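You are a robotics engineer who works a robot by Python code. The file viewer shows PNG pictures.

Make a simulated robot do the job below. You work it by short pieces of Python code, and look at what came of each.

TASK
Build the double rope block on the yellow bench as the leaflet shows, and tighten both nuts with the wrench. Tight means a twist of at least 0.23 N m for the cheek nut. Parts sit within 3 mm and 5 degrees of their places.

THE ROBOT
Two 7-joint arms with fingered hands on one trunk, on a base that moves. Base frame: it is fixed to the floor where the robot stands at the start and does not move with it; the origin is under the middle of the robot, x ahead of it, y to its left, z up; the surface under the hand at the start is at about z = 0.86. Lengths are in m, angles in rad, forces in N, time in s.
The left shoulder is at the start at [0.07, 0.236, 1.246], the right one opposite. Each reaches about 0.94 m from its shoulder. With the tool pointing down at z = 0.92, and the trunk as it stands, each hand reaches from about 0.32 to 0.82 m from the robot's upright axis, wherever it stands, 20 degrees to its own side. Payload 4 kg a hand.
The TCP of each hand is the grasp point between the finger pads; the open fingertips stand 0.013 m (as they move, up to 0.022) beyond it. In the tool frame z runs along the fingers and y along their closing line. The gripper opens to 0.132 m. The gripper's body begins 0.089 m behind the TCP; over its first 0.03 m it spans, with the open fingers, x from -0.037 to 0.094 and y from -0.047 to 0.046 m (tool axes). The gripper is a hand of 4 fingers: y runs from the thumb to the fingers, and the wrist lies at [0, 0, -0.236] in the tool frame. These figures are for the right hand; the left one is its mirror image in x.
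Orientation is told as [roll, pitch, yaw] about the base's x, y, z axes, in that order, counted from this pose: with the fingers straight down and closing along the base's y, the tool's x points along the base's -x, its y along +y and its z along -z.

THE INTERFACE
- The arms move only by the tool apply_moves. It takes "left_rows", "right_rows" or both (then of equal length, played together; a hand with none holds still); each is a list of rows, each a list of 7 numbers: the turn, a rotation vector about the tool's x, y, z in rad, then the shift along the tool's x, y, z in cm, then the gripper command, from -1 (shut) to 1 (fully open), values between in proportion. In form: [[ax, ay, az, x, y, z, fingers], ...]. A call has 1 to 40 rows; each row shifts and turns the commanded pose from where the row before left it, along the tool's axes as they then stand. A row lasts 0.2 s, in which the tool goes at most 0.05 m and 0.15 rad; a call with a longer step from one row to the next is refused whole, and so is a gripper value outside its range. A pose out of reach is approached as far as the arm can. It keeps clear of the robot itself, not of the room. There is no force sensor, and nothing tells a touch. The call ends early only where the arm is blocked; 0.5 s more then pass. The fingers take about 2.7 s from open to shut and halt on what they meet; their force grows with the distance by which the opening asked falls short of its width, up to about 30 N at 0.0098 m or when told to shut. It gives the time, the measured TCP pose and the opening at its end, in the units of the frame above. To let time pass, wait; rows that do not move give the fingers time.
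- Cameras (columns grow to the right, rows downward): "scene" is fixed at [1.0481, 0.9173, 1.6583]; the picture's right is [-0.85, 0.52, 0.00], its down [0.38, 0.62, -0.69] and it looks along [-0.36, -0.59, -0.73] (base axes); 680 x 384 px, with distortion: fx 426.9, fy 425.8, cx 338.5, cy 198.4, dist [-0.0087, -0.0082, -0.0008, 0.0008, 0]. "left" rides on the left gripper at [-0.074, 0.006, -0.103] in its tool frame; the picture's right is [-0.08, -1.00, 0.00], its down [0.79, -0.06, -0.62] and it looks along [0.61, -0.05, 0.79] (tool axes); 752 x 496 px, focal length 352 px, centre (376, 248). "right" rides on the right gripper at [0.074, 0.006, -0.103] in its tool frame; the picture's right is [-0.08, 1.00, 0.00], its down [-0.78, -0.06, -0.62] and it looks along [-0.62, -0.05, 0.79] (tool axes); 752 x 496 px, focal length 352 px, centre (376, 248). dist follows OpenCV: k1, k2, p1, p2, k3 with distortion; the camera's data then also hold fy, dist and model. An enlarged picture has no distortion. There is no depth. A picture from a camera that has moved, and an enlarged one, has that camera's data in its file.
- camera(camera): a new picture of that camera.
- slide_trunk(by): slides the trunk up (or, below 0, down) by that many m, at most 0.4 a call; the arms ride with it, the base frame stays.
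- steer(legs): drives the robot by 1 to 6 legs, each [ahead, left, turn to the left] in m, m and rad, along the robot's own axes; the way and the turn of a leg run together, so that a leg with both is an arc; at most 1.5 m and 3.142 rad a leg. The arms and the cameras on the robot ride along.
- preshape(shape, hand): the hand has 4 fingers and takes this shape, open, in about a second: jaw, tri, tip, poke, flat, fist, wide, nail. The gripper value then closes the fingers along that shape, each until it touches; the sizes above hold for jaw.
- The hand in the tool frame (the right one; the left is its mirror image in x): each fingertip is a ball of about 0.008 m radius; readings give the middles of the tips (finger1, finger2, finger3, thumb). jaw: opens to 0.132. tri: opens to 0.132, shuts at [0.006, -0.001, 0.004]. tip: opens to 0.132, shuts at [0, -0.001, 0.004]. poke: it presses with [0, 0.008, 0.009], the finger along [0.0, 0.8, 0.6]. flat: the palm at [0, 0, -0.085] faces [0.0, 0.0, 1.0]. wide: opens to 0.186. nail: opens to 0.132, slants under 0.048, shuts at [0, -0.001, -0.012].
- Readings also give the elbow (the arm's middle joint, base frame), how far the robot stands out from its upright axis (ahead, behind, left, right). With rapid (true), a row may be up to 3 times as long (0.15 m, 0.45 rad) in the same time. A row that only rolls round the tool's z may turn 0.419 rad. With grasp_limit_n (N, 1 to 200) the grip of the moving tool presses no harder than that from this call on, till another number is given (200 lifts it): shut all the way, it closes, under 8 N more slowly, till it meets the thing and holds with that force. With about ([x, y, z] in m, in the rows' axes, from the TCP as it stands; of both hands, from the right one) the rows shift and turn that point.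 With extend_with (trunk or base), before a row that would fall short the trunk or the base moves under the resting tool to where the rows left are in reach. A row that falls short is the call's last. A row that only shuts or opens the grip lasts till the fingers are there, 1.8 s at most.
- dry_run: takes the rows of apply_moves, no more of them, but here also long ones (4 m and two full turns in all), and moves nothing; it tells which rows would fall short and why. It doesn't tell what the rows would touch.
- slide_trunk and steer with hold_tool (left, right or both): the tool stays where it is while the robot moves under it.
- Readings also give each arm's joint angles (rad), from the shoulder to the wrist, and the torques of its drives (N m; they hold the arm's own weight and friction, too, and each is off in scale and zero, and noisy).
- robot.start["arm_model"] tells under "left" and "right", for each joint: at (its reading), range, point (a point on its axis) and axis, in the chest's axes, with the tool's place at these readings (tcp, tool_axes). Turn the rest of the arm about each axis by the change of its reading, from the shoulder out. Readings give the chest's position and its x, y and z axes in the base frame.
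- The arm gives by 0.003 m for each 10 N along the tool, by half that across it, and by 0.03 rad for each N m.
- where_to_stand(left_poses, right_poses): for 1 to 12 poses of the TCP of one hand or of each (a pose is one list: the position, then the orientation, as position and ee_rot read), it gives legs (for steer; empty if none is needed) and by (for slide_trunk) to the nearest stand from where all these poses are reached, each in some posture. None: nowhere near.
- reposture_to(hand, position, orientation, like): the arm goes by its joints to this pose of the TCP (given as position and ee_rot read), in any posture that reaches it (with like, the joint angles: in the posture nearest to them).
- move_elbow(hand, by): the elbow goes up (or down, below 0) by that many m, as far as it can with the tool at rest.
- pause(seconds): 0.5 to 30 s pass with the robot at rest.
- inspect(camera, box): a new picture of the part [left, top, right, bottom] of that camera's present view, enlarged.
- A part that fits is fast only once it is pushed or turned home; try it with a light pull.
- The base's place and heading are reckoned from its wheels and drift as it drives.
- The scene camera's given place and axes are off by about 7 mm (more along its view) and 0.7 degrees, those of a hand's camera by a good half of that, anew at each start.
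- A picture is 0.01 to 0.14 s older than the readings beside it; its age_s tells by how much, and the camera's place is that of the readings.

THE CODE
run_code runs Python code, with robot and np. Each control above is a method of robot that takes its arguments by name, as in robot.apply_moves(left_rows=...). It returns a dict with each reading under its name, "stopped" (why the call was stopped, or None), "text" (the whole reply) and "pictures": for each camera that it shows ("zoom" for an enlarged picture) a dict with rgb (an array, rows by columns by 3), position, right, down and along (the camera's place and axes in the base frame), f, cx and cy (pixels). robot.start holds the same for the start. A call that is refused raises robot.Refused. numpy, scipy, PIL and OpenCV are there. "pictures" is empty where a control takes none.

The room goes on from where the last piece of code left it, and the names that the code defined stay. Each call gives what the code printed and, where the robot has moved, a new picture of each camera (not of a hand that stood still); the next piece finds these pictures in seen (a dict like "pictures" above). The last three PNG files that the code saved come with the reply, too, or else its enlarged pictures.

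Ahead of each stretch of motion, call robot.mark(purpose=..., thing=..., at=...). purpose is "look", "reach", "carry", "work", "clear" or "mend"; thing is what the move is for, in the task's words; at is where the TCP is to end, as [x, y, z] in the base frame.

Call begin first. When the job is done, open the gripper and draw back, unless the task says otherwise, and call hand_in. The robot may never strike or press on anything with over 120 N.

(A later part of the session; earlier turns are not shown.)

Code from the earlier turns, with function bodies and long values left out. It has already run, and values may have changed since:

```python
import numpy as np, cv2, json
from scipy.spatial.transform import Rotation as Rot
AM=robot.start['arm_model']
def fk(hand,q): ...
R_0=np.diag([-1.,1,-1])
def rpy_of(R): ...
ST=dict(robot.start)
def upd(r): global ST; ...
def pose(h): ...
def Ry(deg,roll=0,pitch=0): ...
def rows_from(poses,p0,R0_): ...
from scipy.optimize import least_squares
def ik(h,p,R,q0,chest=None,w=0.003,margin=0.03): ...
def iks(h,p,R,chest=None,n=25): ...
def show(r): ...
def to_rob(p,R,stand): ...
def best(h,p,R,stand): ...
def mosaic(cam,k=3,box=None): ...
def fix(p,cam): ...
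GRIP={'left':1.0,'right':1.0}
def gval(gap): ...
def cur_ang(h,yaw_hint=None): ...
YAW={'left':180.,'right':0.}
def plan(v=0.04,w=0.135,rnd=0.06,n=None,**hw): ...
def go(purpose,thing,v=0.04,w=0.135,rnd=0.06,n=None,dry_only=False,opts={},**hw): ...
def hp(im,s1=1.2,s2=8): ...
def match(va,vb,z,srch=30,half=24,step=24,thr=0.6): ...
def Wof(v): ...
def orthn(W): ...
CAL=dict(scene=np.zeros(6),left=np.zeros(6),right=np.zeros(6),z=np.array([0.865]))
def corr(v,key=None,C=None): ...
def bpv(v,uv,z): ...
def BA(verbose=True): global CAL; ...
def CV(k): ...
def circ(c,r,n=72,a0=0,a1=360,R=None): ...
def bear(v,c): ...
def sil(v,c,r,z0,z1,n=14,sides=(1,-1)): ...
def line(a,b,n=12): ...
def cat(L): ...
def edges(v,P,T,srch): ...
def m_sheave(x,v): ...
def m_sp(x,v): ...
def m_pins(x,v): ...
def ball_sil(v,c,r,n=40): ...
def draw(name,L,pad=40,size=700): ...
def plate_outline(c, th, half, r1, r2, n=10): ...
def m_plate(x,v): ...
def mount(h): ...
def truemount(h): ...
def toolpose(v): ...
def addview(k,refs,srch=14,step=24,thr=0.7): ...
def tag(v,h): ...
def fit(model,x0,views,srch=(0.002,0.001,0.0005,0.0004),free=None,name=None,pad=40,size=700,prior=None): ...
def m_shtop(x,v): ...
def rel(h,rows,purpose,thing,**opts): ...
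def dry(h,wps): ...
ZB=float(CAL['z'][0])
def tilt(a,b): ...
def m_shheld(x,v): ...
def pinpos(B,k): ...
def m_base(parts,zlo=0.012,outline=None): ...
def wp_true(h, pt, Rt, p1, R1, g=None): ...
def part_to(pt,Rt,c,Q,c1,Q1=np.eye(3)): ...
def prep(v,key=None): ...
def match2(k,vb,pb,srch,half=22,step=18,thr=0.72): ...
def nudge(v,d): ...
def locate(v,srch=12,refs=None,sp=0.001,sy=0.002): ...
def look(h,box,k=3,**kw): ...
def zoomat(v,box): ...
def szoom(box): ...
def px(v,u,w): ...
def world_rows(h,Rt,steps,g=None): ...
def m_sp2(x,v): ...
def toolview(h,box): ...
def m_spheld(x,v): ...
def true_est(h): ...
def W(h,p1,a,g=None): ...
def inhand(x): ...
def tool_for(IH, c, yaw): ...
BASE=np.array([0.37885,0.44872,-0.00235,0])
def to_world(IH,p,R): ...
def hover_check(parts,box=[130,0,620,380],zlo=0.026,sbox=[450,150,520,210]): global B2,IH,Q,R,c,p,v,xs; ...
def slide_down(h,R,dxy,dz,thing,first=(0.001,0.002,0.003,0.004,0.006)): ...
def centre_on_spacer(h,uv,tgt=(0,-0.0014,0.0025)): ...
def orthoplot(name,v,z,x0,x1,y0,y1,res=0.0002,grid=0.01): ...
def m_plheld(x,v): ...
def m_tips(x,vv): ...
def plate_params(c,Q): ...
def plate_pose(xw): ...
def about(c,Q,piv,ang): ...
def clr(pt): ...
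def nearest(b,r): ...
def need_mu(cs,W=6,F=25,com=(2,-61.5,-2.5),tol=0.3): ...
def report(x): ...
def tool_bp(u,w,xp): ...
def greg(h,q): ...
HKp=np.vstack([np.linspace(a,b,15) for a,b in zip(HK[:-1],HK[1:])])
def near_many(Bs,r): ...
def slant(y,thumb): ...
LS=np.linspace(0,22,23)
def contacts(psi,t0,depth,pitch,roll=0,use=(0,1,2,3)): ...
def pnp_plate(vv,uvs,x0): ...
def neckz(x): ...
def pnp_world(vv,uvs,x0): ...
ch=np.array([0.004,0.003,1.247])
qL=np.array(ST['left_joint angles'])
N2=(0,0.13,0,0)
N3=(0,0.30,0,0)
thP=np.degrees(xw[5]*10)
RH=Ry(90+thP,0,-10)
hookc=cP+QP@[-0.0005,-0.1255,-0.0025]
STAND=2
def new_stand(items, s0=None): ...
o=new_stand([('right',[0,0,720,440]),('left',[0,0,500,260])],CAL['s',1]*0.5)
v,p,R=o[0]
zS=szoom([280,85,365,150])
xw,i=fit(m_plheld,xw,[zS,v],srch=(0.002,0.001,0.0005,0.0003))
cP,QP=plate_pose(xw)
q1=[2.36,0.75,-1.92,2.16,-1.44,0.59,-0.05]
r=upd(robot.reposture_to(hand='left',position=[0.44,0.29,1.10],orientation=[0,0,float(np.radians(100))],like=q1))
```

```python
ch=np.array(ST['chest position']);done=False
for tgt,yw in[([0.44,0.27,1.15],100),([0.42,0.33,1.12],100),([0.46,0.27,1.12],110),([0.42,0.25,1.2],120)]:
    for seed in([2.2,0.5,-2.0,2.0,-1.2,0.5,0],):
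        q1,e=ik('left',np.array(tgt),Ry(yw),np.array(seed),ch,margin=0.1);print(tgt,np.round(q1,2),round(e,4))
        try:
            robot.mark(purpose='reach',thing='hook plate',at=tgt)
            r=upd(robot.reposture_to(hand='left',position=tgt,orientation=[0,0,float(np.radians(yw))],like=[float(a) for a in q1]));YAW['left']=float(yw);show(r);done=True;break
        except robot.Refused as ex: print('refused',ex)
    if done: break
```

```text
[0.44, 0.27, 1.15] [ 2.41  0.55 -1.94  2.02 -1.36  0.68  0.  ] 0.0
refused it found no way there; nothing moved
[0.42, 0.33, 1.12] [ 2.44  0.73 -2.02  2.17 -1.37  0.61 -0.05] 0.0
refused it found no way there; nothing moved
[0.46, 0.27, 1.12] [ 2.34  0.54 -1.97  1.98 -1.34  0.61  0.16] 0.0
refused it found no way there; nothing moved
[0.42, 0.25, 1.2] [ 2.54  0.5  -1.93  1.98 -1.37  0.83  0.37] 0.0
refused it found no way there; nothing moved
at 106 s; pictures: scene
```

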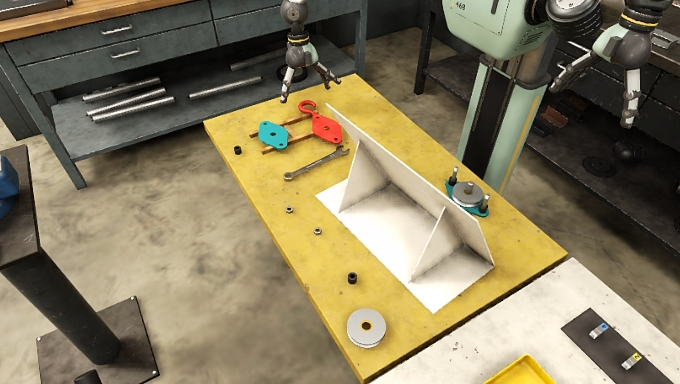

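```python
def dryp(h,wps,**kw):
    rows,_=plan(**{h:wps},**kw);t=robot.dry_run(**rows)['text'].split('\n')[0];return len(rows[h+'_rows']),t
end=[([0.44,0.2,0.98],102,None),([0.543,0.028,0.96],101,None),([0.543,0.028,0.89],101,None)]
for nm,via in {'direct':[([0.42,0.33,1.05],120,None)],
  'low':[([0.27,0.60,0.98],170,None),([0.40,0.42,0.98],130,None)],
  'low2':[([0.24,0.62,0.93],170,None),([0.30,0.62,0.93],150,None),([0.40,0.50,0.97],130,None)],
  'out':[([0.22,0.72,1.0],170,None),([0.36,0.68,0.97],150,None),([0.42,0.45,0.98],130,None)],
  'high':[([0.35,0.5,1.25],150,None),([0.45,0.3,1.2],120,None)]}.items():
    try: print(nm,dryp('left',via+end))
    except Exception as ex: print(nm,ex)
```

```text
direct (21, 'left hand would fall short: row 12, 13, 14, 15, 16, 17, 18, 19, 20 (row 12: joint 1, 2 at its end (1 is at the shoulder); short by 0.014 m and 0.035 rad; another posture of the arm reaches the last pose; with extend_with the robot looks for a place from which the rows are in reach)')
low (24, 'left hand would fall short: row 16, 17, 18, 19, 20, 21, 22, 23, 24 (row 16: joint 1, 2 at its end (1 is at the shoulder); short by 0.04 m and 0.07 rad; another posture of the arm reaches the last pose; with extend_with the robot looks for a place from which the rows are in reach)')
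low2 (28, 'left hand would fall short: row 20, 21, 22, 23, 24, 25, 26, 27, 28 (row 20: joint 1, 2 at its end (1 is at the shoulder); short by 0.041 m and 0.052 rad; another posture of the arm reaches the last pose; with extend_with the robot looks for a place from which the rows are in reach)')
out (30, 'left hand would fall short: row 21, 22, 23, 24, 25, 26, 27, 28, 29, 30 (row 21: joint 1, 2 at its end (1 is at the shoulder); short by 0.008 m and 0.017 rad; another posture of the arm reaches the last pose; with extend_with the robot looks for a place from which the rows are in reach)')
high (24, 'left hand would fall short: row 13, 14, 15, 16, 17, 18, 19, 20, 21, 22 (row 13: joint 2, 5 at its end (1 is at the shoulder); short by 0.029 m and 0.035 rad; another posture of the arm reaches the last pose; with extend_with the robot looks for a place from which the rows are in reach)')
at 106 s; pictures: scene
```

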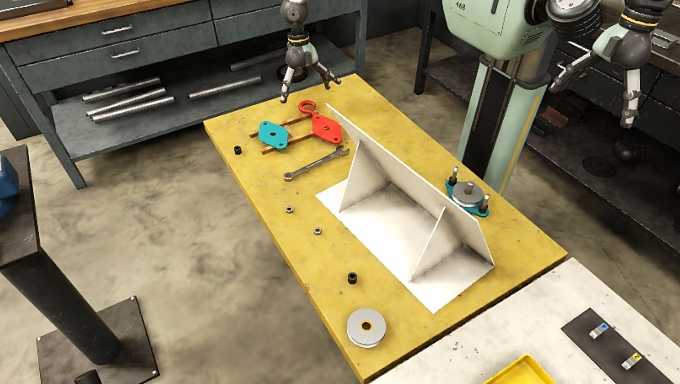

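```python
r=go('reach','hook plate',left=[([0.41,0.42,1.09],125,None)])
def try_reposture(cands,seed=(2.1,0.4,-2.0,1.8,-1.2,0.4,0)):
    ch=np.array(ST['chest position']);qL=np.array(ST['left_joint angles'])
    for tgt,yw in cands:
        q1,e=ik('left',np.array(tgt),Ry(yw),np.array(seed),ch,margin=0.1);print(tgt,np.round(q1,2),round(e,4))
        P=np.array([fk('left',qL+(q1-qL)*t)[0]+ch for t in np.linspace(0,1,7)]);print(P.round(2).tolist())
        try:
            robot.mark(purpose='reach',thing='hook plate',at=tgt)
            r=upd(robot.reposture_to(hand='left',position=tgt,orientation=[0,0,float(np.radians(yw))],like=[float(a) for a in q1]));YAW['left']=float(yw);show(r);return True
        except robot.Refused as ex: print('refused',ex)
ok=try_reposture([([0.46,0.2,1.08],102),([0.44,0.28,1.09],110),([0.41,0.36,1.09],120)])
```

```text
10 rows: every row is in reach
left [0.4101 0.4216 1.0869] [  0.23   0.   124.68] gap 0.1317 q [-0.333, 2.382, 0.529, 2.25, -1.072, 0.599, 0.225] elb [0.179, 0.5951, 1.482]
right [ 0.5427 -0.0944  0.9334] [-0.06 -9.63 88.58] gap 0.1317 q [1.911, 0.784, -2.066, 1.772, -1.131, 0.272, -0.553] elb [0.3283, -0.3282, 1.3209]
t 109.1 stopped None chest [0.0037, 0.1301, 1.2442] base [0.0007, 0.1289, 0.004]
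[0.46, 0.2, 1.08] [ 2.21  0.38 -1.89  1.93 -1.29  0.52  0.17] 0.0
[[0.41, 0.42, 1.09], [0.41, 0.49, 1.11], [0.43, 0.46, 1.08], [0.45, 0.36, 1.07], [0.45, 0.24, 1.08], [0.43, 0.17, 1.08], [0.46, 0.2, 1.08]]
refused it found no way there; nothing moved
[0.44, 0.28, 1.09] [ 2.28  0.61 -1.93  2.09 -1.34  0.53  0.22] 0.0
[[0.41, 0.42, 1.09], [0.4, 0.49, 1.11], [0.41, 0.47, 1.09], [0.42, 0.39, 1.07], [0.43, 0.29, 1.08], [0.42, 0.24, 1.08], [0.44, 0.28, 1.09]]
refused it found no way there; nothing moved
[0.41, 0.36, 1.09] [ 2.42  0.83 -2.07  2.24 -1.37  0.53  0.27] 0.0
[[0.41, 0.42, 1.09], [0.39, 0.5, 1.11], [0.39, 0.49, 1.09], [0.4, 0.42, 1.07], [0.4, 0.34, 1.07], [0.4, 0.31, 1.07], [0.41, 0.36, 1.09]]
refused it found no way there; nothing moved
at 109 s; pictures: scene, left
```

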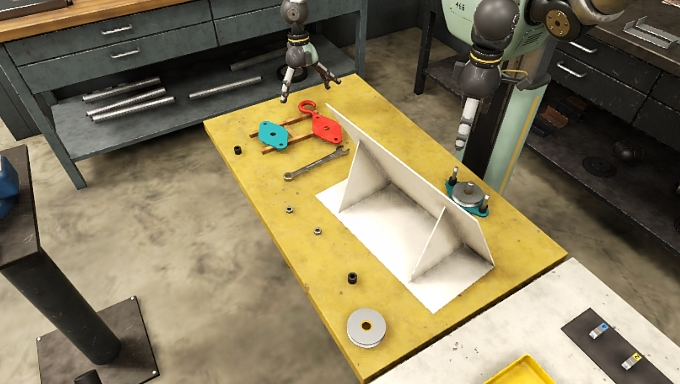

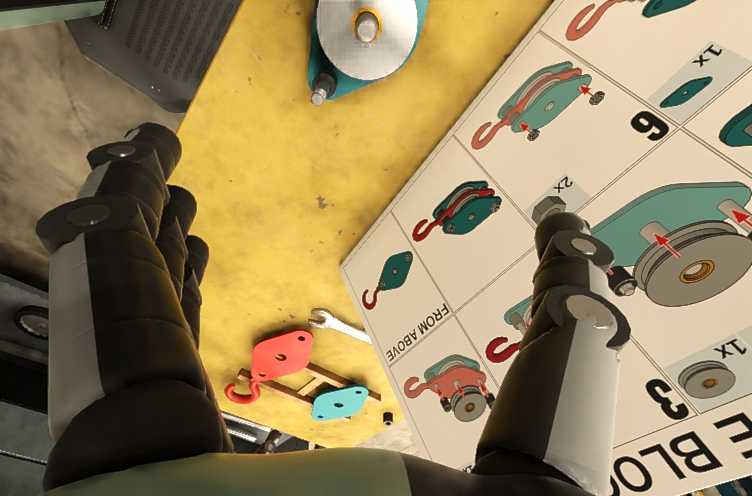

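```python
ch=np.array(ST['chest position'])
for q in iks('left',[0.46,0.2,1.08],Ry(102),ch,24): print(np.round(q,2))
for tgt,yw in[([0.46,0.2,1.08],102),([0.46,0.18,1.0],102),([0.47,0.2,1.16],110)]:
    try:
        robot.mark(purpose='reach',thing='hook plate',at=tgt)
        r=upd(robot.reposture_to(hand='left',position=tgt,orientation=[0,0,float(np.radians(yw))]));YAW['left']=float(yw);show(r);break
    except robot.Refused as ex: print('refused',ex)
```

```text
[ 2.68  0.07 -2.54  2.01 -0.42  0.73  0.45]
[ 2.38  0.32 -2.11  1.96 -1.04  0.61  0.24]
[ 2.09  0.4  -1.75  1.91 -1.44  0.46  0.14]
[ 2.09  0.4  -1.75  1.91 -1.44  0.46  0.14]
[ 2.09  0.4  -1.75  1.91 -1.44  0.46  0.14]
[ 2.09  0.4  -1.75  1.91 -1.44  0.46  0.14]
[ 2.09  0.4  -1.75  1.91 -1.44  0.46  0.14]
refused it found no way there; nothing moved
refused it found no way there; nothing moved
refused it found no way there; nothing moved
at 109 s; pictures: scene
```

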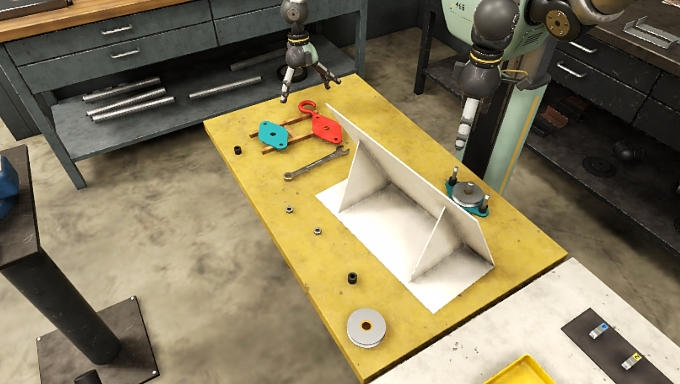

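```python
import inspect as _i
from PIL import Image
for c in ['scene','left','right']:
    r=robot.camera(camera=c);Image.fromarray(r['pictures'][c]['rgb']).save(f'now_{c}.png')
```

```text
at 109 s; pictures: now_scene.png, now_left.png, now_right.png
```

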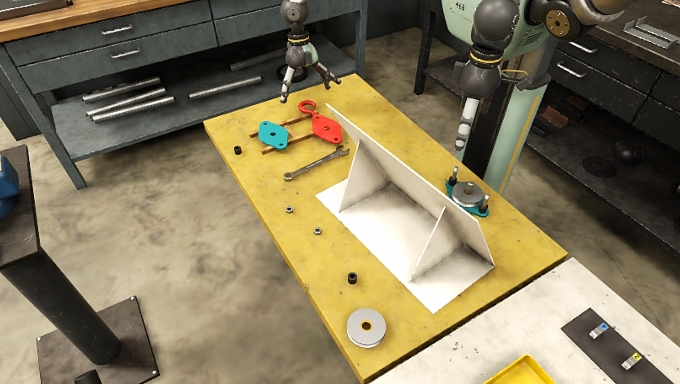

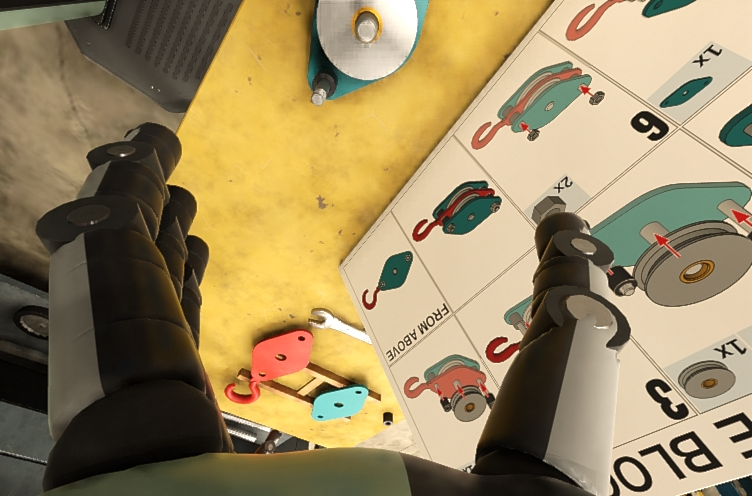

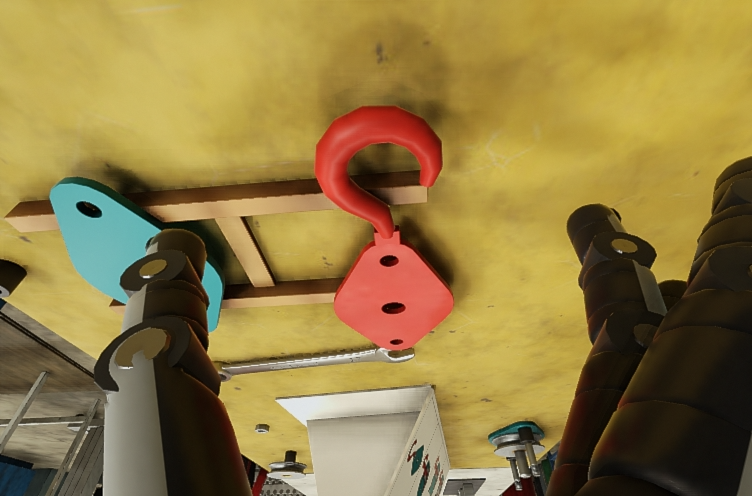

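```python
print(AM['right']['at'],AM['left'].keys())
qL=np.array(ST['left_joint angles']);ch=np.array(ST['chest position'])
def ikf(p,R,stand,q0,h='left'):
    p2,R2=to_rob(p,R,stand);q,e=ik(h,p2,R2,np.array(q0),[0.004,0.001,1.245],w=0.001,margin=0.03);return q,e
for dz in [0,-0.05,-0.1,-0.15,-0.2,-0.25]:
    for by in [0.129,0.0,-0.1]:
        o=[]
        for p in [(0.5435,0.027,0.872),(0.545,0.083,0.872)]:
            q,e=ikf(p,Ry(100),(0.0,by,0,dz),[-0.8,2.4,0.8,1.8,-1.0,0.5,0.2]);o.append((np.round(q,2).tolist(),round(e,3)))
        print(dz,by,o)
```

```text
[2.10679, -0.04992, -1.8586, 1.24285, -1.45997, 0.60423, 1.24808] dict_keys(['at', 'range', 'point', 'axis', 'slides', 'tcp', 'tool_axes'])
0 0.129 [([-1.12, 2.54, 0.97, 2.09, -0.69, 0.09, 0.06], np.float64(0.222)), ([-1.12, 2.54, 0.94, 2.06, -0.73, 0.1, 0.02], np.float64(0.184))]
0 0.0 [([-1.12, 2.54, 0.89, 2.02, -0.78, 0.12, -0.03], np.float64(0.136)), ([-1.12, 2.54, 0.85, 1.97, -0.82, 0.13, -0.08], np.float64(0.103))]
0 -0.1 [([-1.12, 2.54, 0.82, 1.94, -0.84, 0.15, -0.13], np.float64(0.077)), ([-1.12, 2.54, 0.76, 1.87, -0.86, 0.18, -0.2], np.float64(0.047))]
-0.05 0.129 [([-1.12, 2.54, 1.07, 2.07, -0.78, 0.14, 0.09], np.float64(0.206)), ([-1.12, 2.54, 1.05, 2.04, -0.83, 0.15, 0.05], np.float64(0.168))]
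-0.05 0.0 [([-1.12, 2.54, 1.01, 2.0, -0.9, 0.17, -0.01], np.float64(0.119)), ([-1.12, 2.54, 0.98, 1.95, -0.95, 0.19, -0.07], np.float64(0.085))]
-0.05 -0.1 [([-1.12, 2.54, 0.95, 1.91, -0.99, 0.21, -0.13], np.float64(0.059)), ([-1.12, 2.54, 0.9, 1.84, -1.03, 0.24, -0.21], np.float64(0.029))]
-0.1 0.129 [([-1.12, 2.54, 1.17, 2.05, -0.87, 0.19, 0.11], np.float64(0.194)), ([-1.12, 2.54, 1.16, 2.02, -0.94, 0.2, 0.06], np.float64(0.156))]
-0.1 0.0 [([-1.12, 2.54, 1.14, 1.98, -1.03, 0.23, -0.01], np.float64(0.107)), ([-1.12, 2.54, 1.11, 1.92, -1.1, 0.25, -0.08], np.float64(0.073))]
-0.1 -0.1 [([-1.12, 2.54, 1.09, 1.88, -1.15, 0.27, -0.14], np.float64(0.046)), ([-1.12, 2.54, 1.05, 1.8, -1.2, 0.3, -0.24], np.float64(0.016))]
-0.15 0.129 [([-1.12, 2.54, 1.28, 2.03, -0.97, 0.24, 0.12], np.float64(0.186)), ([-1.12, 2.54, 1.27, 2.0, -1.05, 0.26, 0.07], np.float64(0.148))]
-0.15 0.0 [([-1.12, 2.54, 1.27, 1.95, -1.16, 0.28, -0.01], np.float64(0.1)), ([-1.12, 2.54, 1.25, 1.89, -1.24, 0.3, -0.09], np.float64(0.066))]
-0.15 -0.1 [([-1.12, 2.54, 1.23, 1.84, -1.3, 0.32, -0.17], np.float64(0.04)), ([-1.12, 2.54, 1.2, 1.75, -1.37, 0.34, -0.29], np.float64(0.01))]
-0.2 0.129 [([-1.12, 2.54, 1.39, 2.01, -1.06, 0.29, 0.13], np.float64(0.182)), ([-1.12, 2.54, 1.39, 1.97, -1.15, 0.31, 0.06], np.float64(0.145))]
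-0.2 0.0 [([-1.12, 2.54, 1.39, 1.91, -1.28, 0.34, -0.03], np.float64(0.098)), ([-1.12, 2.54, 1.38, 1.85, -1.38, 0.35, -0.12], np.float64(0.064))]
-0.2 -0.1 [([-1.12, 2.54, 1.36, 1.8, -1.44, 0.36, -0.2], np.float64(0.039)), ([-1.04, 2.54, 1.22, 1.73, -1.44, 0.42, -0.31], np.float64(0.013))]
-0.25 0.129 [([-1.12, 2.54, 1.49, 1.98, -1.14, 0.34, 0.12], np.float64(0.182)), ([-1.12, 2.54, 1.5, 1.94, -1.25, 0.36, 0.05], np.float64(0.146))]
-0.25 0.0 [([-1.12, 2.54, 1.51, 1.88, -1.4, 0.38, -0.05], np.float64(0.1)), ([-1.07, 2.54, 1.43, 1.82, -1.44, 0.41, -0.14], np.float64(0.068))]
-0.25 -0.1 [([-1.0, 2.54, 1.33, 1.79, -1.44, 0.46, -0.21], np.float64(0.045)), ([-0.91, 2.54, 1.18, 1.73, -1.44, 0.52, -0.33], np.float64(0.022))]
at 109 s; pictures: none, as the robot has not moved
```

```python
def seginfo(q0,q1,h='left',n=21):
    P=[];T=[];E=[]
    for t in np.linspace(0,1,n):
        a,b,pts_,_=fk(h,q0+(q1-q0)*t);P.append(a+ch);T.append(np.degrees(np.arccos(np.clip(-b[2,2],-1,1))));E.append(pts_[3]+ch)
    P=np.array(P);d=P[-1]-P[0];L=np.linalg.norm(d)+1e-9
    s=np.clip((P-P[0])@d/L**2,0,1);dev=np.linalg.norm(P-(P[0]+s[:,None]*d),axis=1)
    return P,dev.max(),min(P[0,2],P[-1,2])-P[:,2].min(),max(T),np.array(E)
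for tgt,yw in [((0.41,0.42,1.087),125),((0.45,0.25,1.1),100),((0.54,0.1,1.0),100),((0.35,0.5,1.1),110)]:
    for seed in [(2.1,0.4,-2.0,1.8,-1.2,0.4,0),(1.6,1.2,-1.6,2.0,-1.3,0.4,0)]:
        q1,e=ik('left',np.array(tgt),Ry(yw),np.array(seed),ch,margin=0.1)
        P,dev,sink,T,E=seginfo(qL,q1);print(tgt,np.round(q1,2),round(e,4),'dev %.3f sink %.3f tilt %.0f'%(dev,sink,T));print('   ',P[::4].round(2).tolist())
print(robot.start['text'][:3000])
```

```text
(0.41, 0.42, 1.087) [ 2.58  0.94 -2.29  2.22 -1.37  0.52  0.17] 0.0001 dev 0.100 sink 0.032 tilt 36
    [[0.41, 0.42, 1.09], [0.39, 0.51, 1.11], [0.38, 0.48, 1.07], [0.4, 0.39, 1.05], [0.4, 0.35, 1.06], [0.41, 0.42, 1.09]]
(0.41, 0.42, 1.087) [ 2.58  0.94 -2.29  2.22 -1.37  0.52  0.17] 0.0001 dev 0.100 sink 0.032 tilt 36
    [[0.41, 0.42, 1.09], [0.39, 0.51, 1.11], [0.38, 0.48, 1.07], [0.4, 0.39, 1.05], [0.4, 0.35, 1.06], [0.41, 0.42, 1.09]]
(0.45, 0.25, 1.1) [ 2.28  0.52 -1.92  2.02 -1.33  0.56  0.07] 0.0 dev 0.077 sink 0.013 tilt 46
    [[0.41, 0.42, 1.09], [0.41, 0.49, 1.11], [0.42, 0.44, 1.08], [0.44, 0.31, 1.08], [0.43, 0.22, 1.09], [0.45, 0.25, 1.1]]
(0.45, 0.25, 1.1) [ 2.25  0.53 -1.87  2.01 -1.37  0.55  0.06] 0.0001 dev 0.078 sink 0.015 tilt 45
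    [[0.41, 0.42, 1.09], [0.41, 0.49, 1.11], [0.42, 0.44, 1.08], [0.44, 0.32, 1.08], [0.43, 0.23, 1.09], [0.45, 0.25, 1.1]]
(0.54, 0.1, 1.0) [ 2.01  0.02 -2.    1.45 -1.2   0.49  0.03] 0.0 dev 0.092 sink 0.011 tilt 56
    [[0.41, 0.42, 1.09], [0.44, 0.5, 1.09], [0.48, 0.43, 1.03], [0.51, 0.24, 1.01], [0.49, 0.1, 1.0], [0.54, 0.1, 1.0]]
(0.54, 0.1, 1.0) [ 1.9   0.05 -1.85  1.4  -1.37  0.37 -0.05] 0.0001 dev 0.105 sink 0.013 tilt 52
    [[0.41, 0.42, 1.09], [0.44, 0.51, 1.09], [0.48, 0.45, 1.02], [0.52, 0.28, 0.99], [0.5, 0.12, 0.99], [0.54, 0.1, 1.0]]
(0.35, 0.5, 1.1) [ 2.81  1.   -2.47  2.37 -1.37  0.54 -0.08] 0.0569 dev 0.082 sink 0.032 tilt 35
    [[0.41, 0.42, 1.09], [0.38, 0.51, 1.11], [0.37, 0.47, 1.07], [0.37, 0.38, 1.06], [0.37, 0.36, 1.06], [0.37, 0.45, 1.09]]
(0.35, 0.5, 1.1) [ 2.81  1.   -2.47  2.37 -1.37  0.54 -0.08] 0.0569 dev 0.082 sink 0.032 tilt 35
    [[0.41, 0.42, 1.09], [0.38, 0.51, 1.11], [0.37, 0.47, 1.07], [0.37, 0.38, 1.06], [0.37, 0.36, 1.06], [0.37, 0.45, 1.09]]
t: 0.0
left_position: [0.3468, 0.4401, 1.1308]
left_ee_rot: [-0.003, 0.002, 0.0]
left_finger_gap: 0.1317
left_shape: jaw
left_fingertips: [[-0.0232, 0.0741, 0.0055], [0.0009, 0.0744, 0.0053], [0.0229, 0.0739, 0.0046], [0.0, -0.0763, 0.0039]]
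left_joint angles: [0.213, 2.272, -0.024, 2.197, -1.292, 0.672, -2.503]
left_joint torques: [5.34, 13.49, 5.79, -6.52, 0.09, -0.04, 0.05]
left_elbow: [0.055, 0.5025, 1.4704]
right_position: [0.5465, 0.0509, 1.1037]
right_ee_rot: [-0.002, 0.002, 0.001]
right_finger_gap: 0.132
right_shape: jaw
right_fingertips: [[0.0226, 0.0749, 0.0053], [0.0003, 0.074, 0.0052], [-0.0238, 0.0741, 0.0044], [0.0002, -0.075, 0.004]]
right_joint angles: [2.107, -0.051, -1.859, 1.243, -1.461, 0.604, 1.248]
right_joint torques: [20.42, 3.26, 7.94, 0.92, 0.21, -0.05, -0.15]
right_elbow: [0.374, -0.1885, 1.4137]
trunk travel left (down, up): [-0.725, 0.215]
robot x, y, heading: [-0.0018, -0.0008, 0.003]
stands out: [0.599, 0.288, 0.588, 0.294]
chest position: [0.0032, 0.0026, 1.2449]
chest axes: [[1.0, 0.0, -0.0028], [0.0, 1.0, -0.0019], [0.0028, 0.0019, 1.0]]
at 109 s; pictures: none, as the robot has not moved
```

```python
try:
    robot.mark(purpose='reach',thing='hook plate',at=[0.41,0.42,1.087])
    r=upd(robot.reposture_to(hand='left',position=ST['left_position'],orientation=ST['left_ee_rot'],like=ST['left_joint angles']));show(r);print(r['text'][:300])
except robot.Refused as ex: print('refused',ex)
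```

```text
left [0.4106 0.422  1.0862] [  0.23  -0.11 124.68] gap 0.1317 q [-0.335, 2.382, 0.525, 2.246, -1.072, 0.595, 0.22] elb [0.1804, 0.5967, 1.482]
right [ 0.5427 -0.0943  0.9334] [-0.06 -9.63 88.58] gap 0.1317 q [1.911, 0.784, -2.066, 1.772, -1.131, 0.272, -0.553] elb [0.3289, -0.3269, 1.3197]
t 109.6 stopped None chest [0.0038, 0.1301, 1.2442] base [0.0007, 0.1289, 0.004]
t: 109.6
left_position: [0.4106, 0.422, 1.0862]
left_ee_rot: [0.004, -0.002, 2.176]
left_finger_gap: 0.1317
left_shape: jaw
left_fingertips: [[-0.0232, 0.0741, 0.0055], [0.0009, 0.0744, 0.0053], [0.0229, 0.0739, 0.0046], [0.0, -0.0763, 0.0039]]
left_joint angles: [-0.335, 2.382, 0.525, 2.246, -1.072
at 110 s; pictures: scene
```

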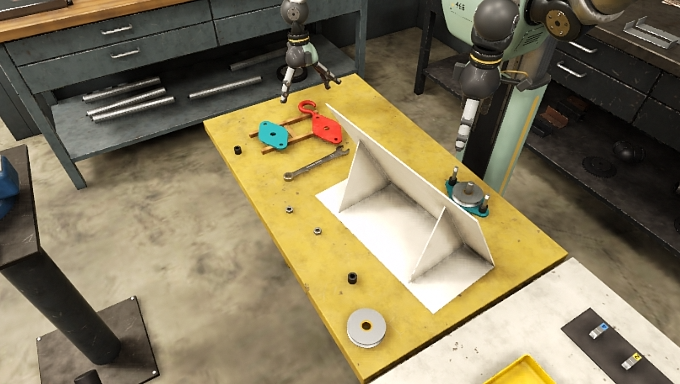

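```python
qL=np.array(ST['left_joint angles']);ch=np.array(ST['chest position'])
rgL=np.array(AM['left']['range'])
qG,e=ik('left',np.array([0.45,0.22,1.08]),Ry(100),np.array((2.1,0.4,-2.0,1.8,-1.2,0.4,0)),ch,margin=0.1);print(qG,e)
def costpath(z,K):
    Q=[qL]+[z[7*i:7*i+7] for i in range(K)]+[qG];r=[]
    for a,b in zip(Q[:-1],Q[1:]):
        r+=list(0.05*(b-a))
        for t in np.linspace(0,1,6):
            p,R,_,_=fk('left',a+(b-a)*t);p=p+ch
            r+=[0.3*R[0,2],0.3*R[1,2],3*max(0,1.085-p[2]),3*max(0,p[0]-0.42 if p[1]>0.2 else 0),0.3*max(0,p[1]-0.42)]
    return np.array(r)
for K in [1,2]:
    z0=np.concatenate([qL+(qG-qL)*(i+1)/(K+1) for i in range(K)])
    s=least_squares(costpath,z0,args=(K,),bounds=(np.tile(rgL[:,0]+0.1,K),np.tile(rgL[:,1]-0.1,K)))
    Q=[qL]+[s.x[7*i:7*i+7] for i in range(K)]+[qG];print('K',K)
    for a,b in zip(Q[:-1],Q[1:]):
        P,dev,sink,T,E=seginfo(a,b);print(np.round(b,2),'dev %.3f sink %.3f tilt %.0f'%(dev,sink,T),P[::5].round(2).tolist(),E[-1].round(2))
    if K==1: QK1=Q
    else: QK2=Q
```

```text
[ 2.2242  0.4434 -1.9018  2.0016 -1.2894  0.5197  0.1376] 1.4758117269122974e-05
K 1
[ 2.31  0.92 -1.84  2.41 -1.37  0.5   0.18] dev 0.082 sink 0.009 tilt 36 [[0.41, 0.42, 1.09], [0.38, 0.49, 1.1], [0.38, 0.41, 1.08], [0.37, 0.31, 1.08], [0.37, 0.33, 1.08]] [0.25 0.62 1.4 ]
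[ 2.22  0.44 -1.9   2.   -1.29  0.52  0.14] dev 0.008 sink 0.000 tilt 5 [[0.37, 0.33, 1.08], [0.39, 0.3, 1.09], [0.41, 0.28, 1.09], [0.43, 0.25, 1.09], [0.45, 0.22, 1.08]] [0.34 0.49 1.44]
K 2
[ 0.41  2.19 -0.03  2.41 -1.37  0.66  0.19] dev 0.021 sink 0.000 tilt 4 [[0.41, 0.42, 1.09], [0.39, 0.46, 1.11], [0.36, 0.5, 1.12], [0.33, 0.52, 1.13], [0.3, 0.54, 1.12]] [0.02 0.65 1.44]
[ 2.3   0.79 -1.8   2.41 -1.37  0.51  0.16] dev 0.031 sink 0.010 tilt 31 [[0.3, 0.54, 1.12], [0.32, 0.47, 1.08], [0.35, 0.37, 1.08], [0.35, 0.29, 1.08], [0.37, 0.3, 1.09]] [0.27 0.59 1.42]
[ 2.22  0.44 -1.9   2.   -1.29  0.52  0.14] dev 0.004 sink 0.000 tilt 3 [[0.37, 0.3, 1.09], [0.39, 0.28, 1.09], [0.41, 0.26, 1.09], [0.43, 0.24, 1.08], [0.45, 0.22, 1.08]] [0.34 0.49 1.44]
at 110 s; pictures: none, as the robot has not moved
```

```python
def rep_q(q,h='left',thing='hook plate',purpose='reach'):
    ch=np.array(ST['chest position']);A=np.array(ST['chest axes']).T
    p,R,_,_=fk(h,q);p=A@p+ch;R=A@R
    try:
        robot.mark(purpose=purpose,thing=thing,at=[round(float(a),4) for a in p])
        r=upd(robot.reposture_to(hand=h,position=[float(a) for a in p],orientation=[float(a) for a in rpy_of(R)],like=[float(a) for a in q]))
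        YAW[h]=cur_ang(h,YAW[h])[2];show(r);return True
    except robot.Refused as ex: print('refused',ex);return False
ok=rep_q(QK1[1])
```

```text
left [0.3689 0.3298 1.0829] [ -0.97   4.81 104.34] gap 0.1317 q [2.335, 0.915, -1.868, 2.431, -1.342, 0.503, 0.204] elb [0.2462, 0.6241, 1.4063]
right [ 0.5425 -0.0944  0.9332] [-0.06 -9.63 88.58] gap 0.1317 q [1.908, 0.782, -2.072, 1.77, -1.124, 0.269, -0.553] elb [0.3293, -0.3284, 1.3213]
t 116.0 stopped None chest [0.0038, 0.1304, 1.2464] base [0.0007, 0.1289, 0.004]
at 116 s; pictures: scene, left
```

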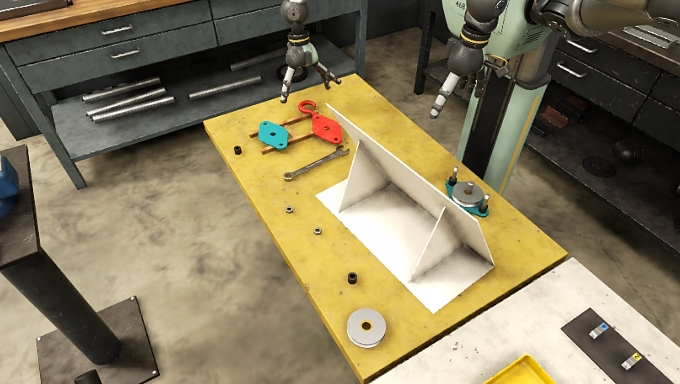

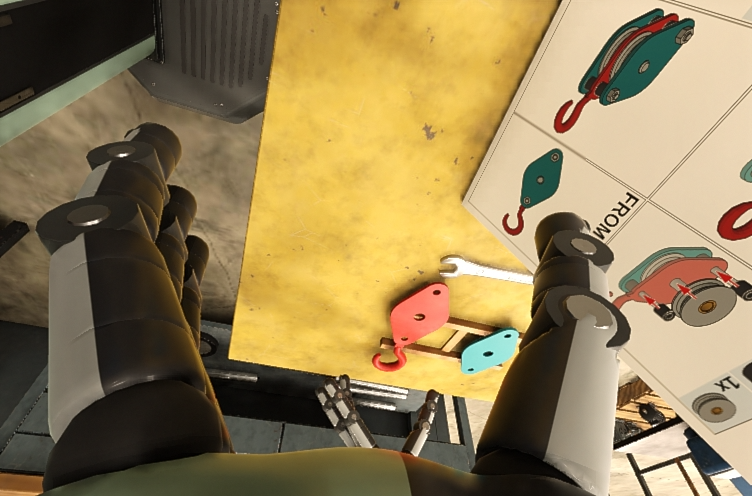

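```python
print(LS)
for y in [25,30,37,45,51,55]: print(y,np.degrees(slant(y,False)).round(1),np.degrees(slant(y,True)).round(1))
print(HKp[::max(1,len(HKp)//25)].round(1))
def reach(h,p,R,stand):
    o=best(h,p,R,stand);return o[0] if o else None
cA=np.array([BASE[0],BASE[1],ZB+0.0288])
for st in [(0,0.129,0,0),(0,0.2,0,0),(0,0.25,0,0),(0,0.305,0,0),(-0.05,0.129,0.15,0),(-0.05,0.2,0.0,0)]:
    print(st)
    print('  pickL',reach('left',[0.5435,0.027,0.878],Ry(100.6),st),' pickR',reach('right',[0.541,-0.098,0.885],RH,st))
    print('  placeL',reach('left',cA+[0,0,0.03],Ry(100.6),st),' placeR',reach('right',cA+[0,-0.125,0.035],RH,st))
```

```text
[ 0.  1.  2.  3.  4.  5.  6.  7.  8.  9. 10. 11. 12. 13. 14. 15. 16. 17. 18. 19. 20. 21. 22.]
25 34.8 19.0
30 32.1 15.3
37 27.0 10.7
45 19.0 5.7
51 13.4 3.8
55 9.9 2.6
[[   0.   -80.     3.6]
 [   0.4  -84.6    3.9]
 [   0.9  -89.1    4.3]
 [   1.3  -93.7    4.6]
 [   2.4  -96.9    4.9]
 [   6.  -100.3    5.3]
 [   9.5 -103.7    5.7]
 [  13.1 -107.1    6.1]
 [  14.9 -109.9    6.4]
 [  16.6 -113.6    6.8]
 [  18.3 -117.3    7.1]
 [  20.  -121.     7.5]
 [  19.1 -124.4    7.6]
 [  18.  -129.     7.8]
 [  16.9 -133.6    7.9]
 [  16.  -137.     8. ]
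 [  12.  -139.3    8.1]
 [   8.  -141.6    8.3]
 [   4.  -143.9    8.4]
 [   0.8 -144.6    8.4]
 [  -4.1 -142.9    8.1]
 [  -8.9 -141.1    7.9]
 [ -13.8 -139.4    7.6]
 [ -16.1 -137.1    7.3]
 [ -18.4 -133.4    6.9]
 [ -20.7 -129.7    6.4]
 [ -23.  -126.     6. ]
 [ -22.8 -123.2    5.6]
 [ -22.5 -119.5    5. ]
 [ -22.2 -115.8    4.4]]
(0, 0.129, 0, 0)
  pickL ([1.53, -0.18, -1.71, 1.0, -1.44, 0.04, -0.2], 0.217)  pickR ([1.39, 0.82, -1.47, 1.65, -1.43, -0.01, -0.73], 0.379)
  placeL ([1.81, 1.21, -1.9, 2.3, -1.44, -0.0, -0.31], 0.238)  placeR ([1.51, -0.19, -1.55, 1.57, -1.44, -0.09, 0.2], 0.253)
(0, 0.2, 0, 0)
  pickL None  pickR ([1.4, 0.94, -1.47, 1.6, -1.43, 0.03, -0.9], 0.379)
  placeL ([1.73, 1.0, -1.81, 2.34, -1.44, -0.01, -0.06], 0.238)  placeR ([1.51, 0.02, -1.55, 1.82, -1.44, -0.09, 0.24], 0.253)
(0, 0.25, 0, 0)
  pickL None  pickR ([1.4, 1.01, -1.48, 1.54, -1.43, 0.06, -1.02], 0.379)
  placeL ([1.7, 0.83, -1.77, 2.33, -1.44, -0.01, 0.1], 0.238)  placeR ([1.51, 0.16, -1.55, 1.96, -1.44, -0.09, 0.25], 0.253)
(0, 0.305, 0, 0)
  pickL None  pickR ([1.42, 1.06, -1.5, 1.43, -1.43, 0.1, -1.18], 0.379)
  placeL ([1.68, 0.65, -1.74, 2.29, -1.44, -0.0, 0.24], 0.238)  placeR ([1.51, 0.32, -1.54, 2.1, -1.44, -0.08, 0.22], 0.253)
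(-0.05, 0.129, 0.15, 0)
  pickL None  pickR ([1.39, 0.96, -1.46, 1.57, -1.41, 0.02, -0.79], 0.379)
  placeL ([1.7, 0.88, -1.78, 1.99, -1.44, 0.03, -0.43], 0.238)  placeR ([1.51, 0.01, -1.53, 1.57, -1.44, -0.09, 0.16], 0.253)
(-0.05, 0.2, 0.0, 0)
  pickL None  pickR ([1.45, 0.81, -1.53, 1.35, -1.42, 0.08, -1.01], 0.379)
  placeL ([1.71, 0.93, -1.79, 2.15, -1.44, 0.01, -0.17], 0.238)  placeR ([1.51, 0.02, -1.54, 1.66, -1.44, -0.07, 0.07], 0.253)
at 116 s; pictures: none, as the robot has not moved
```

```python
def dry2(seq,n=3):
    # seq: list of {'left':(p,R),'right':(p,R)} in the readings' frame
    rows={}
    for h in ['left','right']:
        p,R=pose(h);ps=[];p0,R0=p,R
        for s in seq:
            p1,R1=s.get(h,(p0,R0));rv=Rot.from_matrix(R1@R0.T).as_rotvec()
            for t in np.linspace(0,1,n+1)[1:]: ps.append((p0+(np.array(p1)-p0)*t,Rot.from_rotvec(rv*t).as_matrix()@R0,GRIP[h]))
            p0,R0=np.array(p1),R1
        rows[h+'_rows']=rows_from(ps,p,R)
    return robot.dry_run(**rows)['text']
RL=QP@Ry(102)
def both(c,Q=QP):
    D=Q@QP.T;return {'left':(c+D@(pLg-cP),D@RL),'right':(c+D@(pRg-cP),D@RH)}
pLg=cP+QP@[0,0,-0.002];pRg=hookc+np.array([0.002,0,0.002])
I3=np.eye(3)
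seq=[{'left':(np.array([0.45,0.12,1.02]),RL)},{'left':(pLg+[0,0,0.05],RL)},both(cP),both(cP+[0,0,0.06],I3),both(np.array([0.42,0.1,0.96]),I3),both(np.array([0.385,0.3,0.96]),I3),both(cA+[0,0,0.06],I3),both(cA,I3)]
print(dry2(seq)[:1500])
```

```text
every row is in reach
left fingertips at the last pose, as now bent (base frame): [[0.304, 0.456, 0.884], [0.308, 0.433, 0.884], [0.313, 0.41, 0.884], [0.455, 0.464, 0.885]]
right fingertips at the last pose, as now bent (base frame): [[0.278, 0.297, 0.896], [0.306, 0.323, 0.884], [0.278, 0.342, 0.905], [0.456, 0.322, 0.886]]
at 116 s; pictures: scene
```

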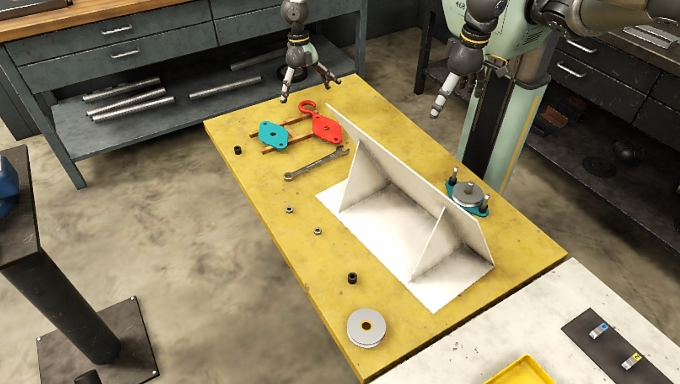

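```python
YAW['left']=cur_ang('left',104)[2];print(YAW,GRIP)
wl=W('left',pLg+[0,0,0.045],RL,gval(0.108));print(wl)
pr,Rr=pose('right');wr=(pr,cur_ang('right',YAW['right']),gval(0.08))
r=go('reach','hook plate',left=[(np.array([0.47,0.13,1.02]),101,gval(0.115)),wl],right=[wr])
print(ST['left_fingertips'],ST['right_fingertips'])
```

```text
{'left': np.float64(104.33561449332291), 'right': np.float64(88.39866736133172)} {'left': np.float64(1.0), 'right': 1.0}
(array([0.5444, 0.0303, 0.923 ]), array([  0.6332,   2.6894, 100.882 ]), 0.6363636363636362)
12 rows: every row is in reach
left [0.5444 0.0298 0.9242] [  0.8    2.92 100.78] gap 0.1082 q [1.871, -0.161, -2.075, 1.272, -1.059, 0.447, 0.094] elb [0.3973, 0.286, 1.3319]
right [ 0.5435 -0.0957  0.933 ] [-0.06 -9.74 88.58] gap 0.0807 q [1.913, 0.784, -2.07, 1.775, -1.127, 0.269, -0.548] elb [0.3277, -0.329, 1.3183]
t 119.7 stopped None chest [0.0052, 0.1283, 1.2446] base [0.0007, 0.1289, 0.004]
[[-0.0225, 0.0617, 0.006], [-0.0003, 0.0624, 0.0043], [0.0229, 0.062, 0.0048], [-0.0001, -0.064, 0.0038]] [[0.022, 0.1008, -0.0107], [0.0, 0.0482, 0.0054], [-0.0232, 0.0998, -0.0097], [0.0002, -0.05, 0.0044]]
at 120 s; pictures: scene, right, left
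```

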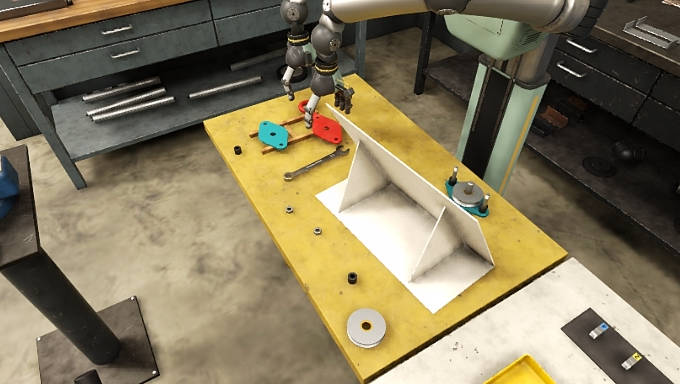

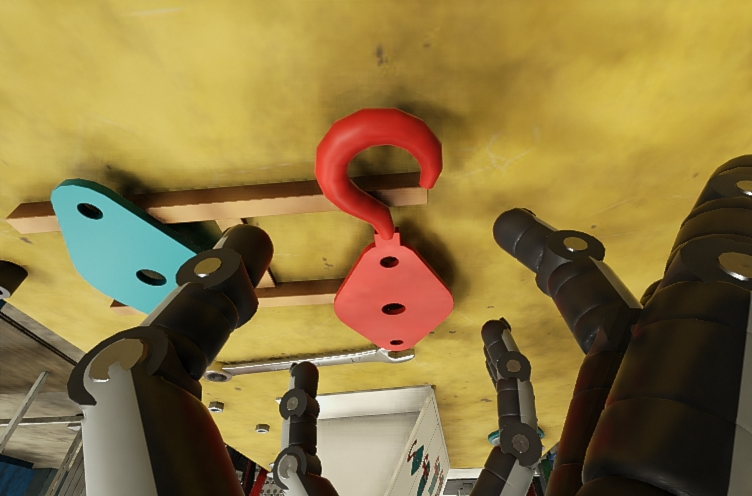

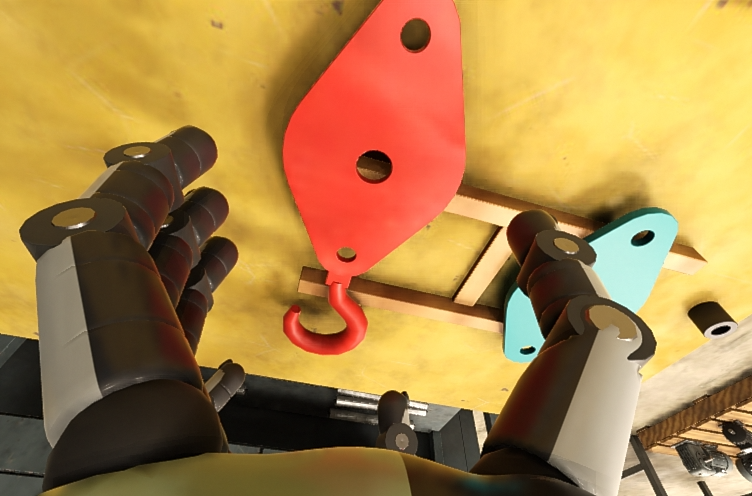

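```python
vR,pR_,RR_=look('right',[130,0,620,380])
xr,i=fit(m_plheld,xw,[vR],srch=(0.002,0.001,0.0005,0.0003),name='a.png',prior=[.003,.003,.001,.002,.002,.003]);print('right view',xr*1000,i)
def tv(h,box,k=2):
    z=fix(mosaic(h,k,box),h) if False else None
pl,Rl=true_est('left')
zl=toolview('left',[200,0,576,290])
def world_to_tf(c,Q,p,R): # pose in the frame that rides with the tool
    return R_0@R.T@(c-p),R_0@R.T@Q
c0,Q0=world_to_tf(*plate_pose(xr),pl,Rl);x0=plate_params(c0,Q0);print(x0*1000)
xl,i=fit(m_plheld,x0,[zl],srch=(0.004,0.002,0.001,0.0005,0.0003),name='b.png');print('left view',xl*1000,i)
def tool_from(xt,c,Q):
    ct,Qt=plate_pose(xt);R=Q@Qt.T@R_0;return c-R@(R_0.T@ct),R
pl2,Rl2=tool_from(xl,*plate_pose(xr));print(pl,pl2,np.degrees(rpy_of(Rl)),np.degrees(rpy_of(Rl2)))
```

```text
located n=286 med=0.13mm d= [-0.02  1.44  0.5   0.32 -1.29  0.35] sd [0.22 0.11 0.17 0.46 0.31 0.52]
tcp [ 0.5405 -0.0984  0.933 ] [-0.09 -9.62 88.33]
right view [543.3955  27.8952 879.6138  -4.6142   0.275   -2.6347] n=153/158 med=0.057mm in=0.98
[   3.5218   -0.8056  -44.4576   -0.2891   -0.6129 -178.0062]
left view [   2.6822   -1.8683  -44.9435    0.3018   -0.7763 -177.9184] n=148/158 med=0.067mm in=0.85
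[0.5434 0.0266 0.9242] [0.542  0.0273 0.9246] [  0.8021   2.9221 100.4992] [  0.4613   3.0163 100.4487]
at 120 s; pictures: a.png, b.png
```

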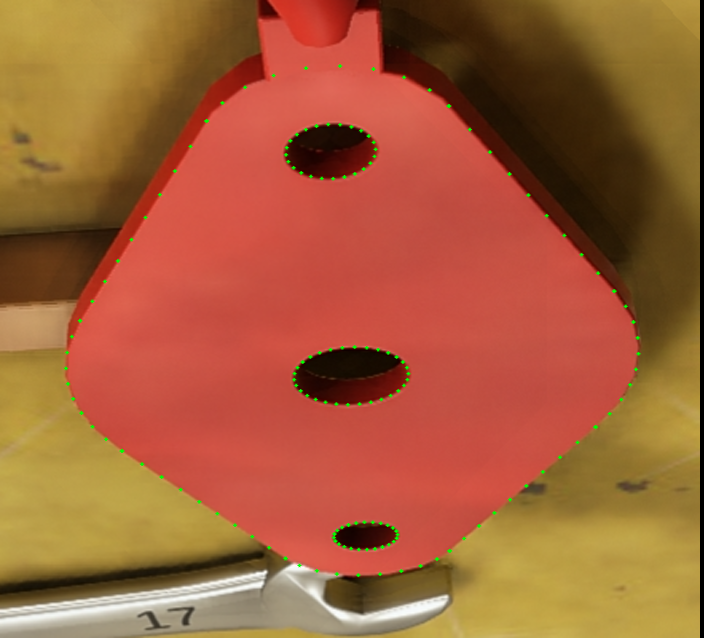

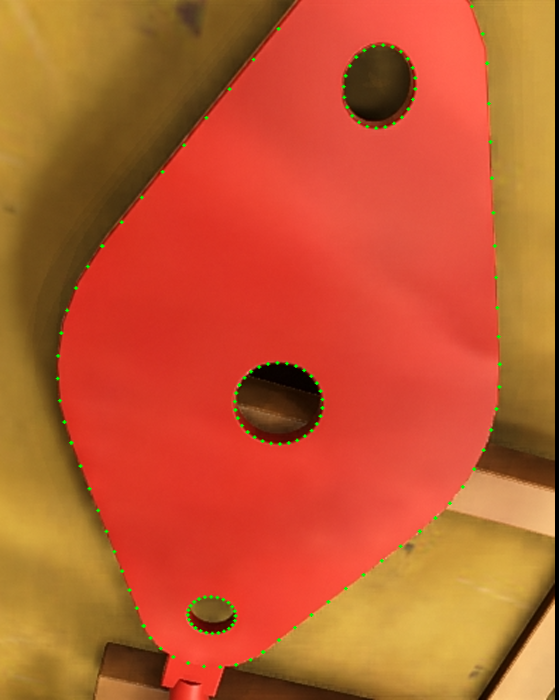

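```python
cP,QP=plate_pose(xr)
bR=cP+QP@[-0.0005,-0.123,-0.0025]-[0,0,0.003]     # middle between the two balls
tR=bR-RH@[0,-0.0005,0.0045]
RL=QP@Ry(102);tL=np.r_[cP[:2],ZB+0.016]-RL@[0,-0.0005,0]
print(tR,tL)
wl=wp_true('left',pl2,Rl2,tL,RL,gval(0.104));wr=wp_true('right',pR_,RR_,tR,RH,gval(0.076))
r=go('reach','hook plate',v=0.015,left=[wl],right=[wr])
print(ST['left_fingertips'],ST['right_fingertips'])
```

```text
[ 0.5391 -0.0958  0.8842] [0.5429 0.0278 0.8775]
6 rows: every row is in reach
left [0.5448 0.0294 0.8768] [  0.8    2.41 100.67] gap 0.1043 q [1.784, -0.19, -2.122, 1.22, -1.025, 0.4, 0.079] elb [0.4017, 0.275, 1.3002]
right [ 0.5409 -0.0934  0.8833] [-0.06 -9.74 88.58] gap 0.0769 q [1.813, 0.768, -2.086, 1.751, -1.058, 0.197, -0.562] elb [0.339, -0.3228, 1.2914]
t 121.3 stopped None chest [0.0053, 0.1281, 1.2446] base [0.0008, 0.1289, 0.004]
[[-0.0233, 0.0606, 0.0051], [0.0, 0.0598, 0.0054], [0.0225, 0.0594, 0.005], [-0.0001, -0.0619, 0.0036]] [[0.0229, 0.0997, -0.0098], [0.0001, 0.0458, 0.0049], [-0.0227, 0.0991, -0.0083], [-0.0004, -0.0487, 0.0038]]
at 121 s; pictures: scene, right, left
```

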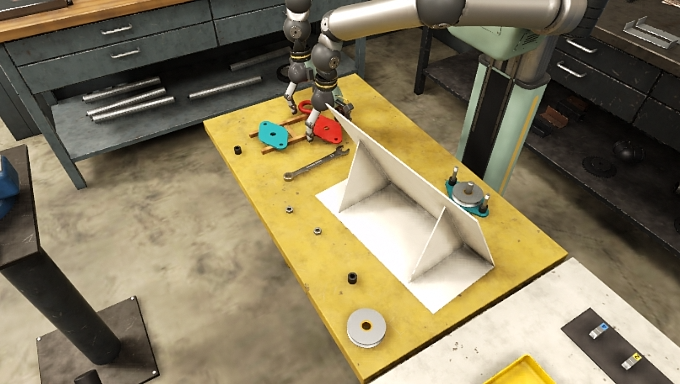

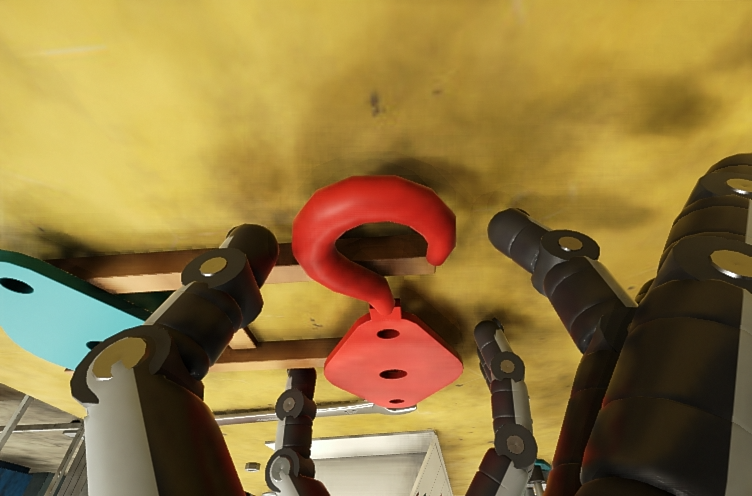

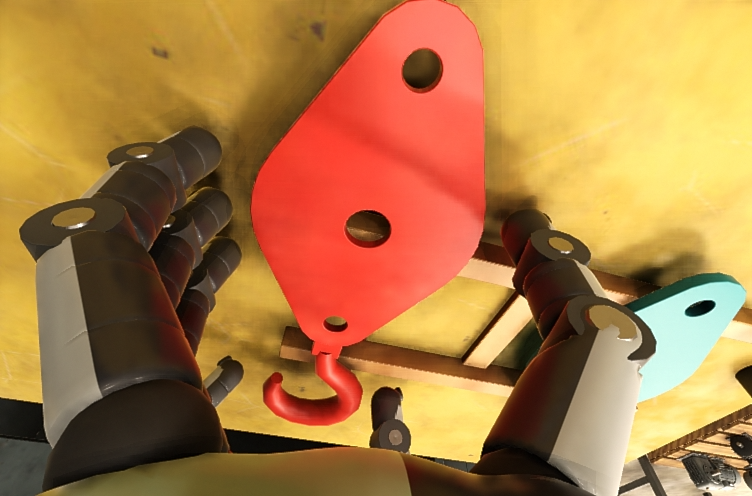

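```python
def inplate(h,x0,box,name=None,srch=(0.002,0.001,0.0005,0.0003)):
    z=toolview(h,box);x,i=fit(m_plheld,x0,[z],srch=srch,name=name);c,Q=plate_pose(x)
    print(h,np.round(x*1000,2),i)
    for t in ST[h+'_fingertips']:
        b=Q.T@(R_0@np.array(t)-c)*1000;print('   ',np.round(b,1),round(nearest(b,8)[0],1))
    return x
BL=[200,0,576,350];BR=[300,290,490,415]
xl=inplate('left',plate_params(*world_to_tf(cP,QP,tL,RL)),BL,'a.png')
xrt=inplate('right',plate_params(*world_to_tf(cP,QP,tR,RH)),BR,'b.png')
vR,pR_,RR_=look('right',[130,0,620,380]);print(pR_-tR)
```

```text
left [  -0.08   -0.21    2.29    0.22    0.39 -177.94] n=154/158 med=0.063mm in=0.89
    [-64.3  10.3  -7.4] 14.5
    [-58.7 -12.3  -7.8] 9.4
    [-53.7 -34.2  -7.5] 12.8
    [60.3 13.  -5.8] 10.9
right [ 120.62   -1.32  -24.7     0.18   21.5  -156.77] n=153/158 med=0.052mm in=0.93
    [-101.5 -147.2    2.9] 67.5
    [ -47.5 -122.    -6.5] 11.2
    [-100.8 -102.4   11.2] 68.3
    [  47.  -122.1   -5.1] 11.6
few matches 3
tcp [ 0.5378 -0.0966  0.8846] [-0.17 -9.58 88.37]
[-0.0014 -0.0008  0.0003]
at 121 s; pictures: a.png, b.png
```

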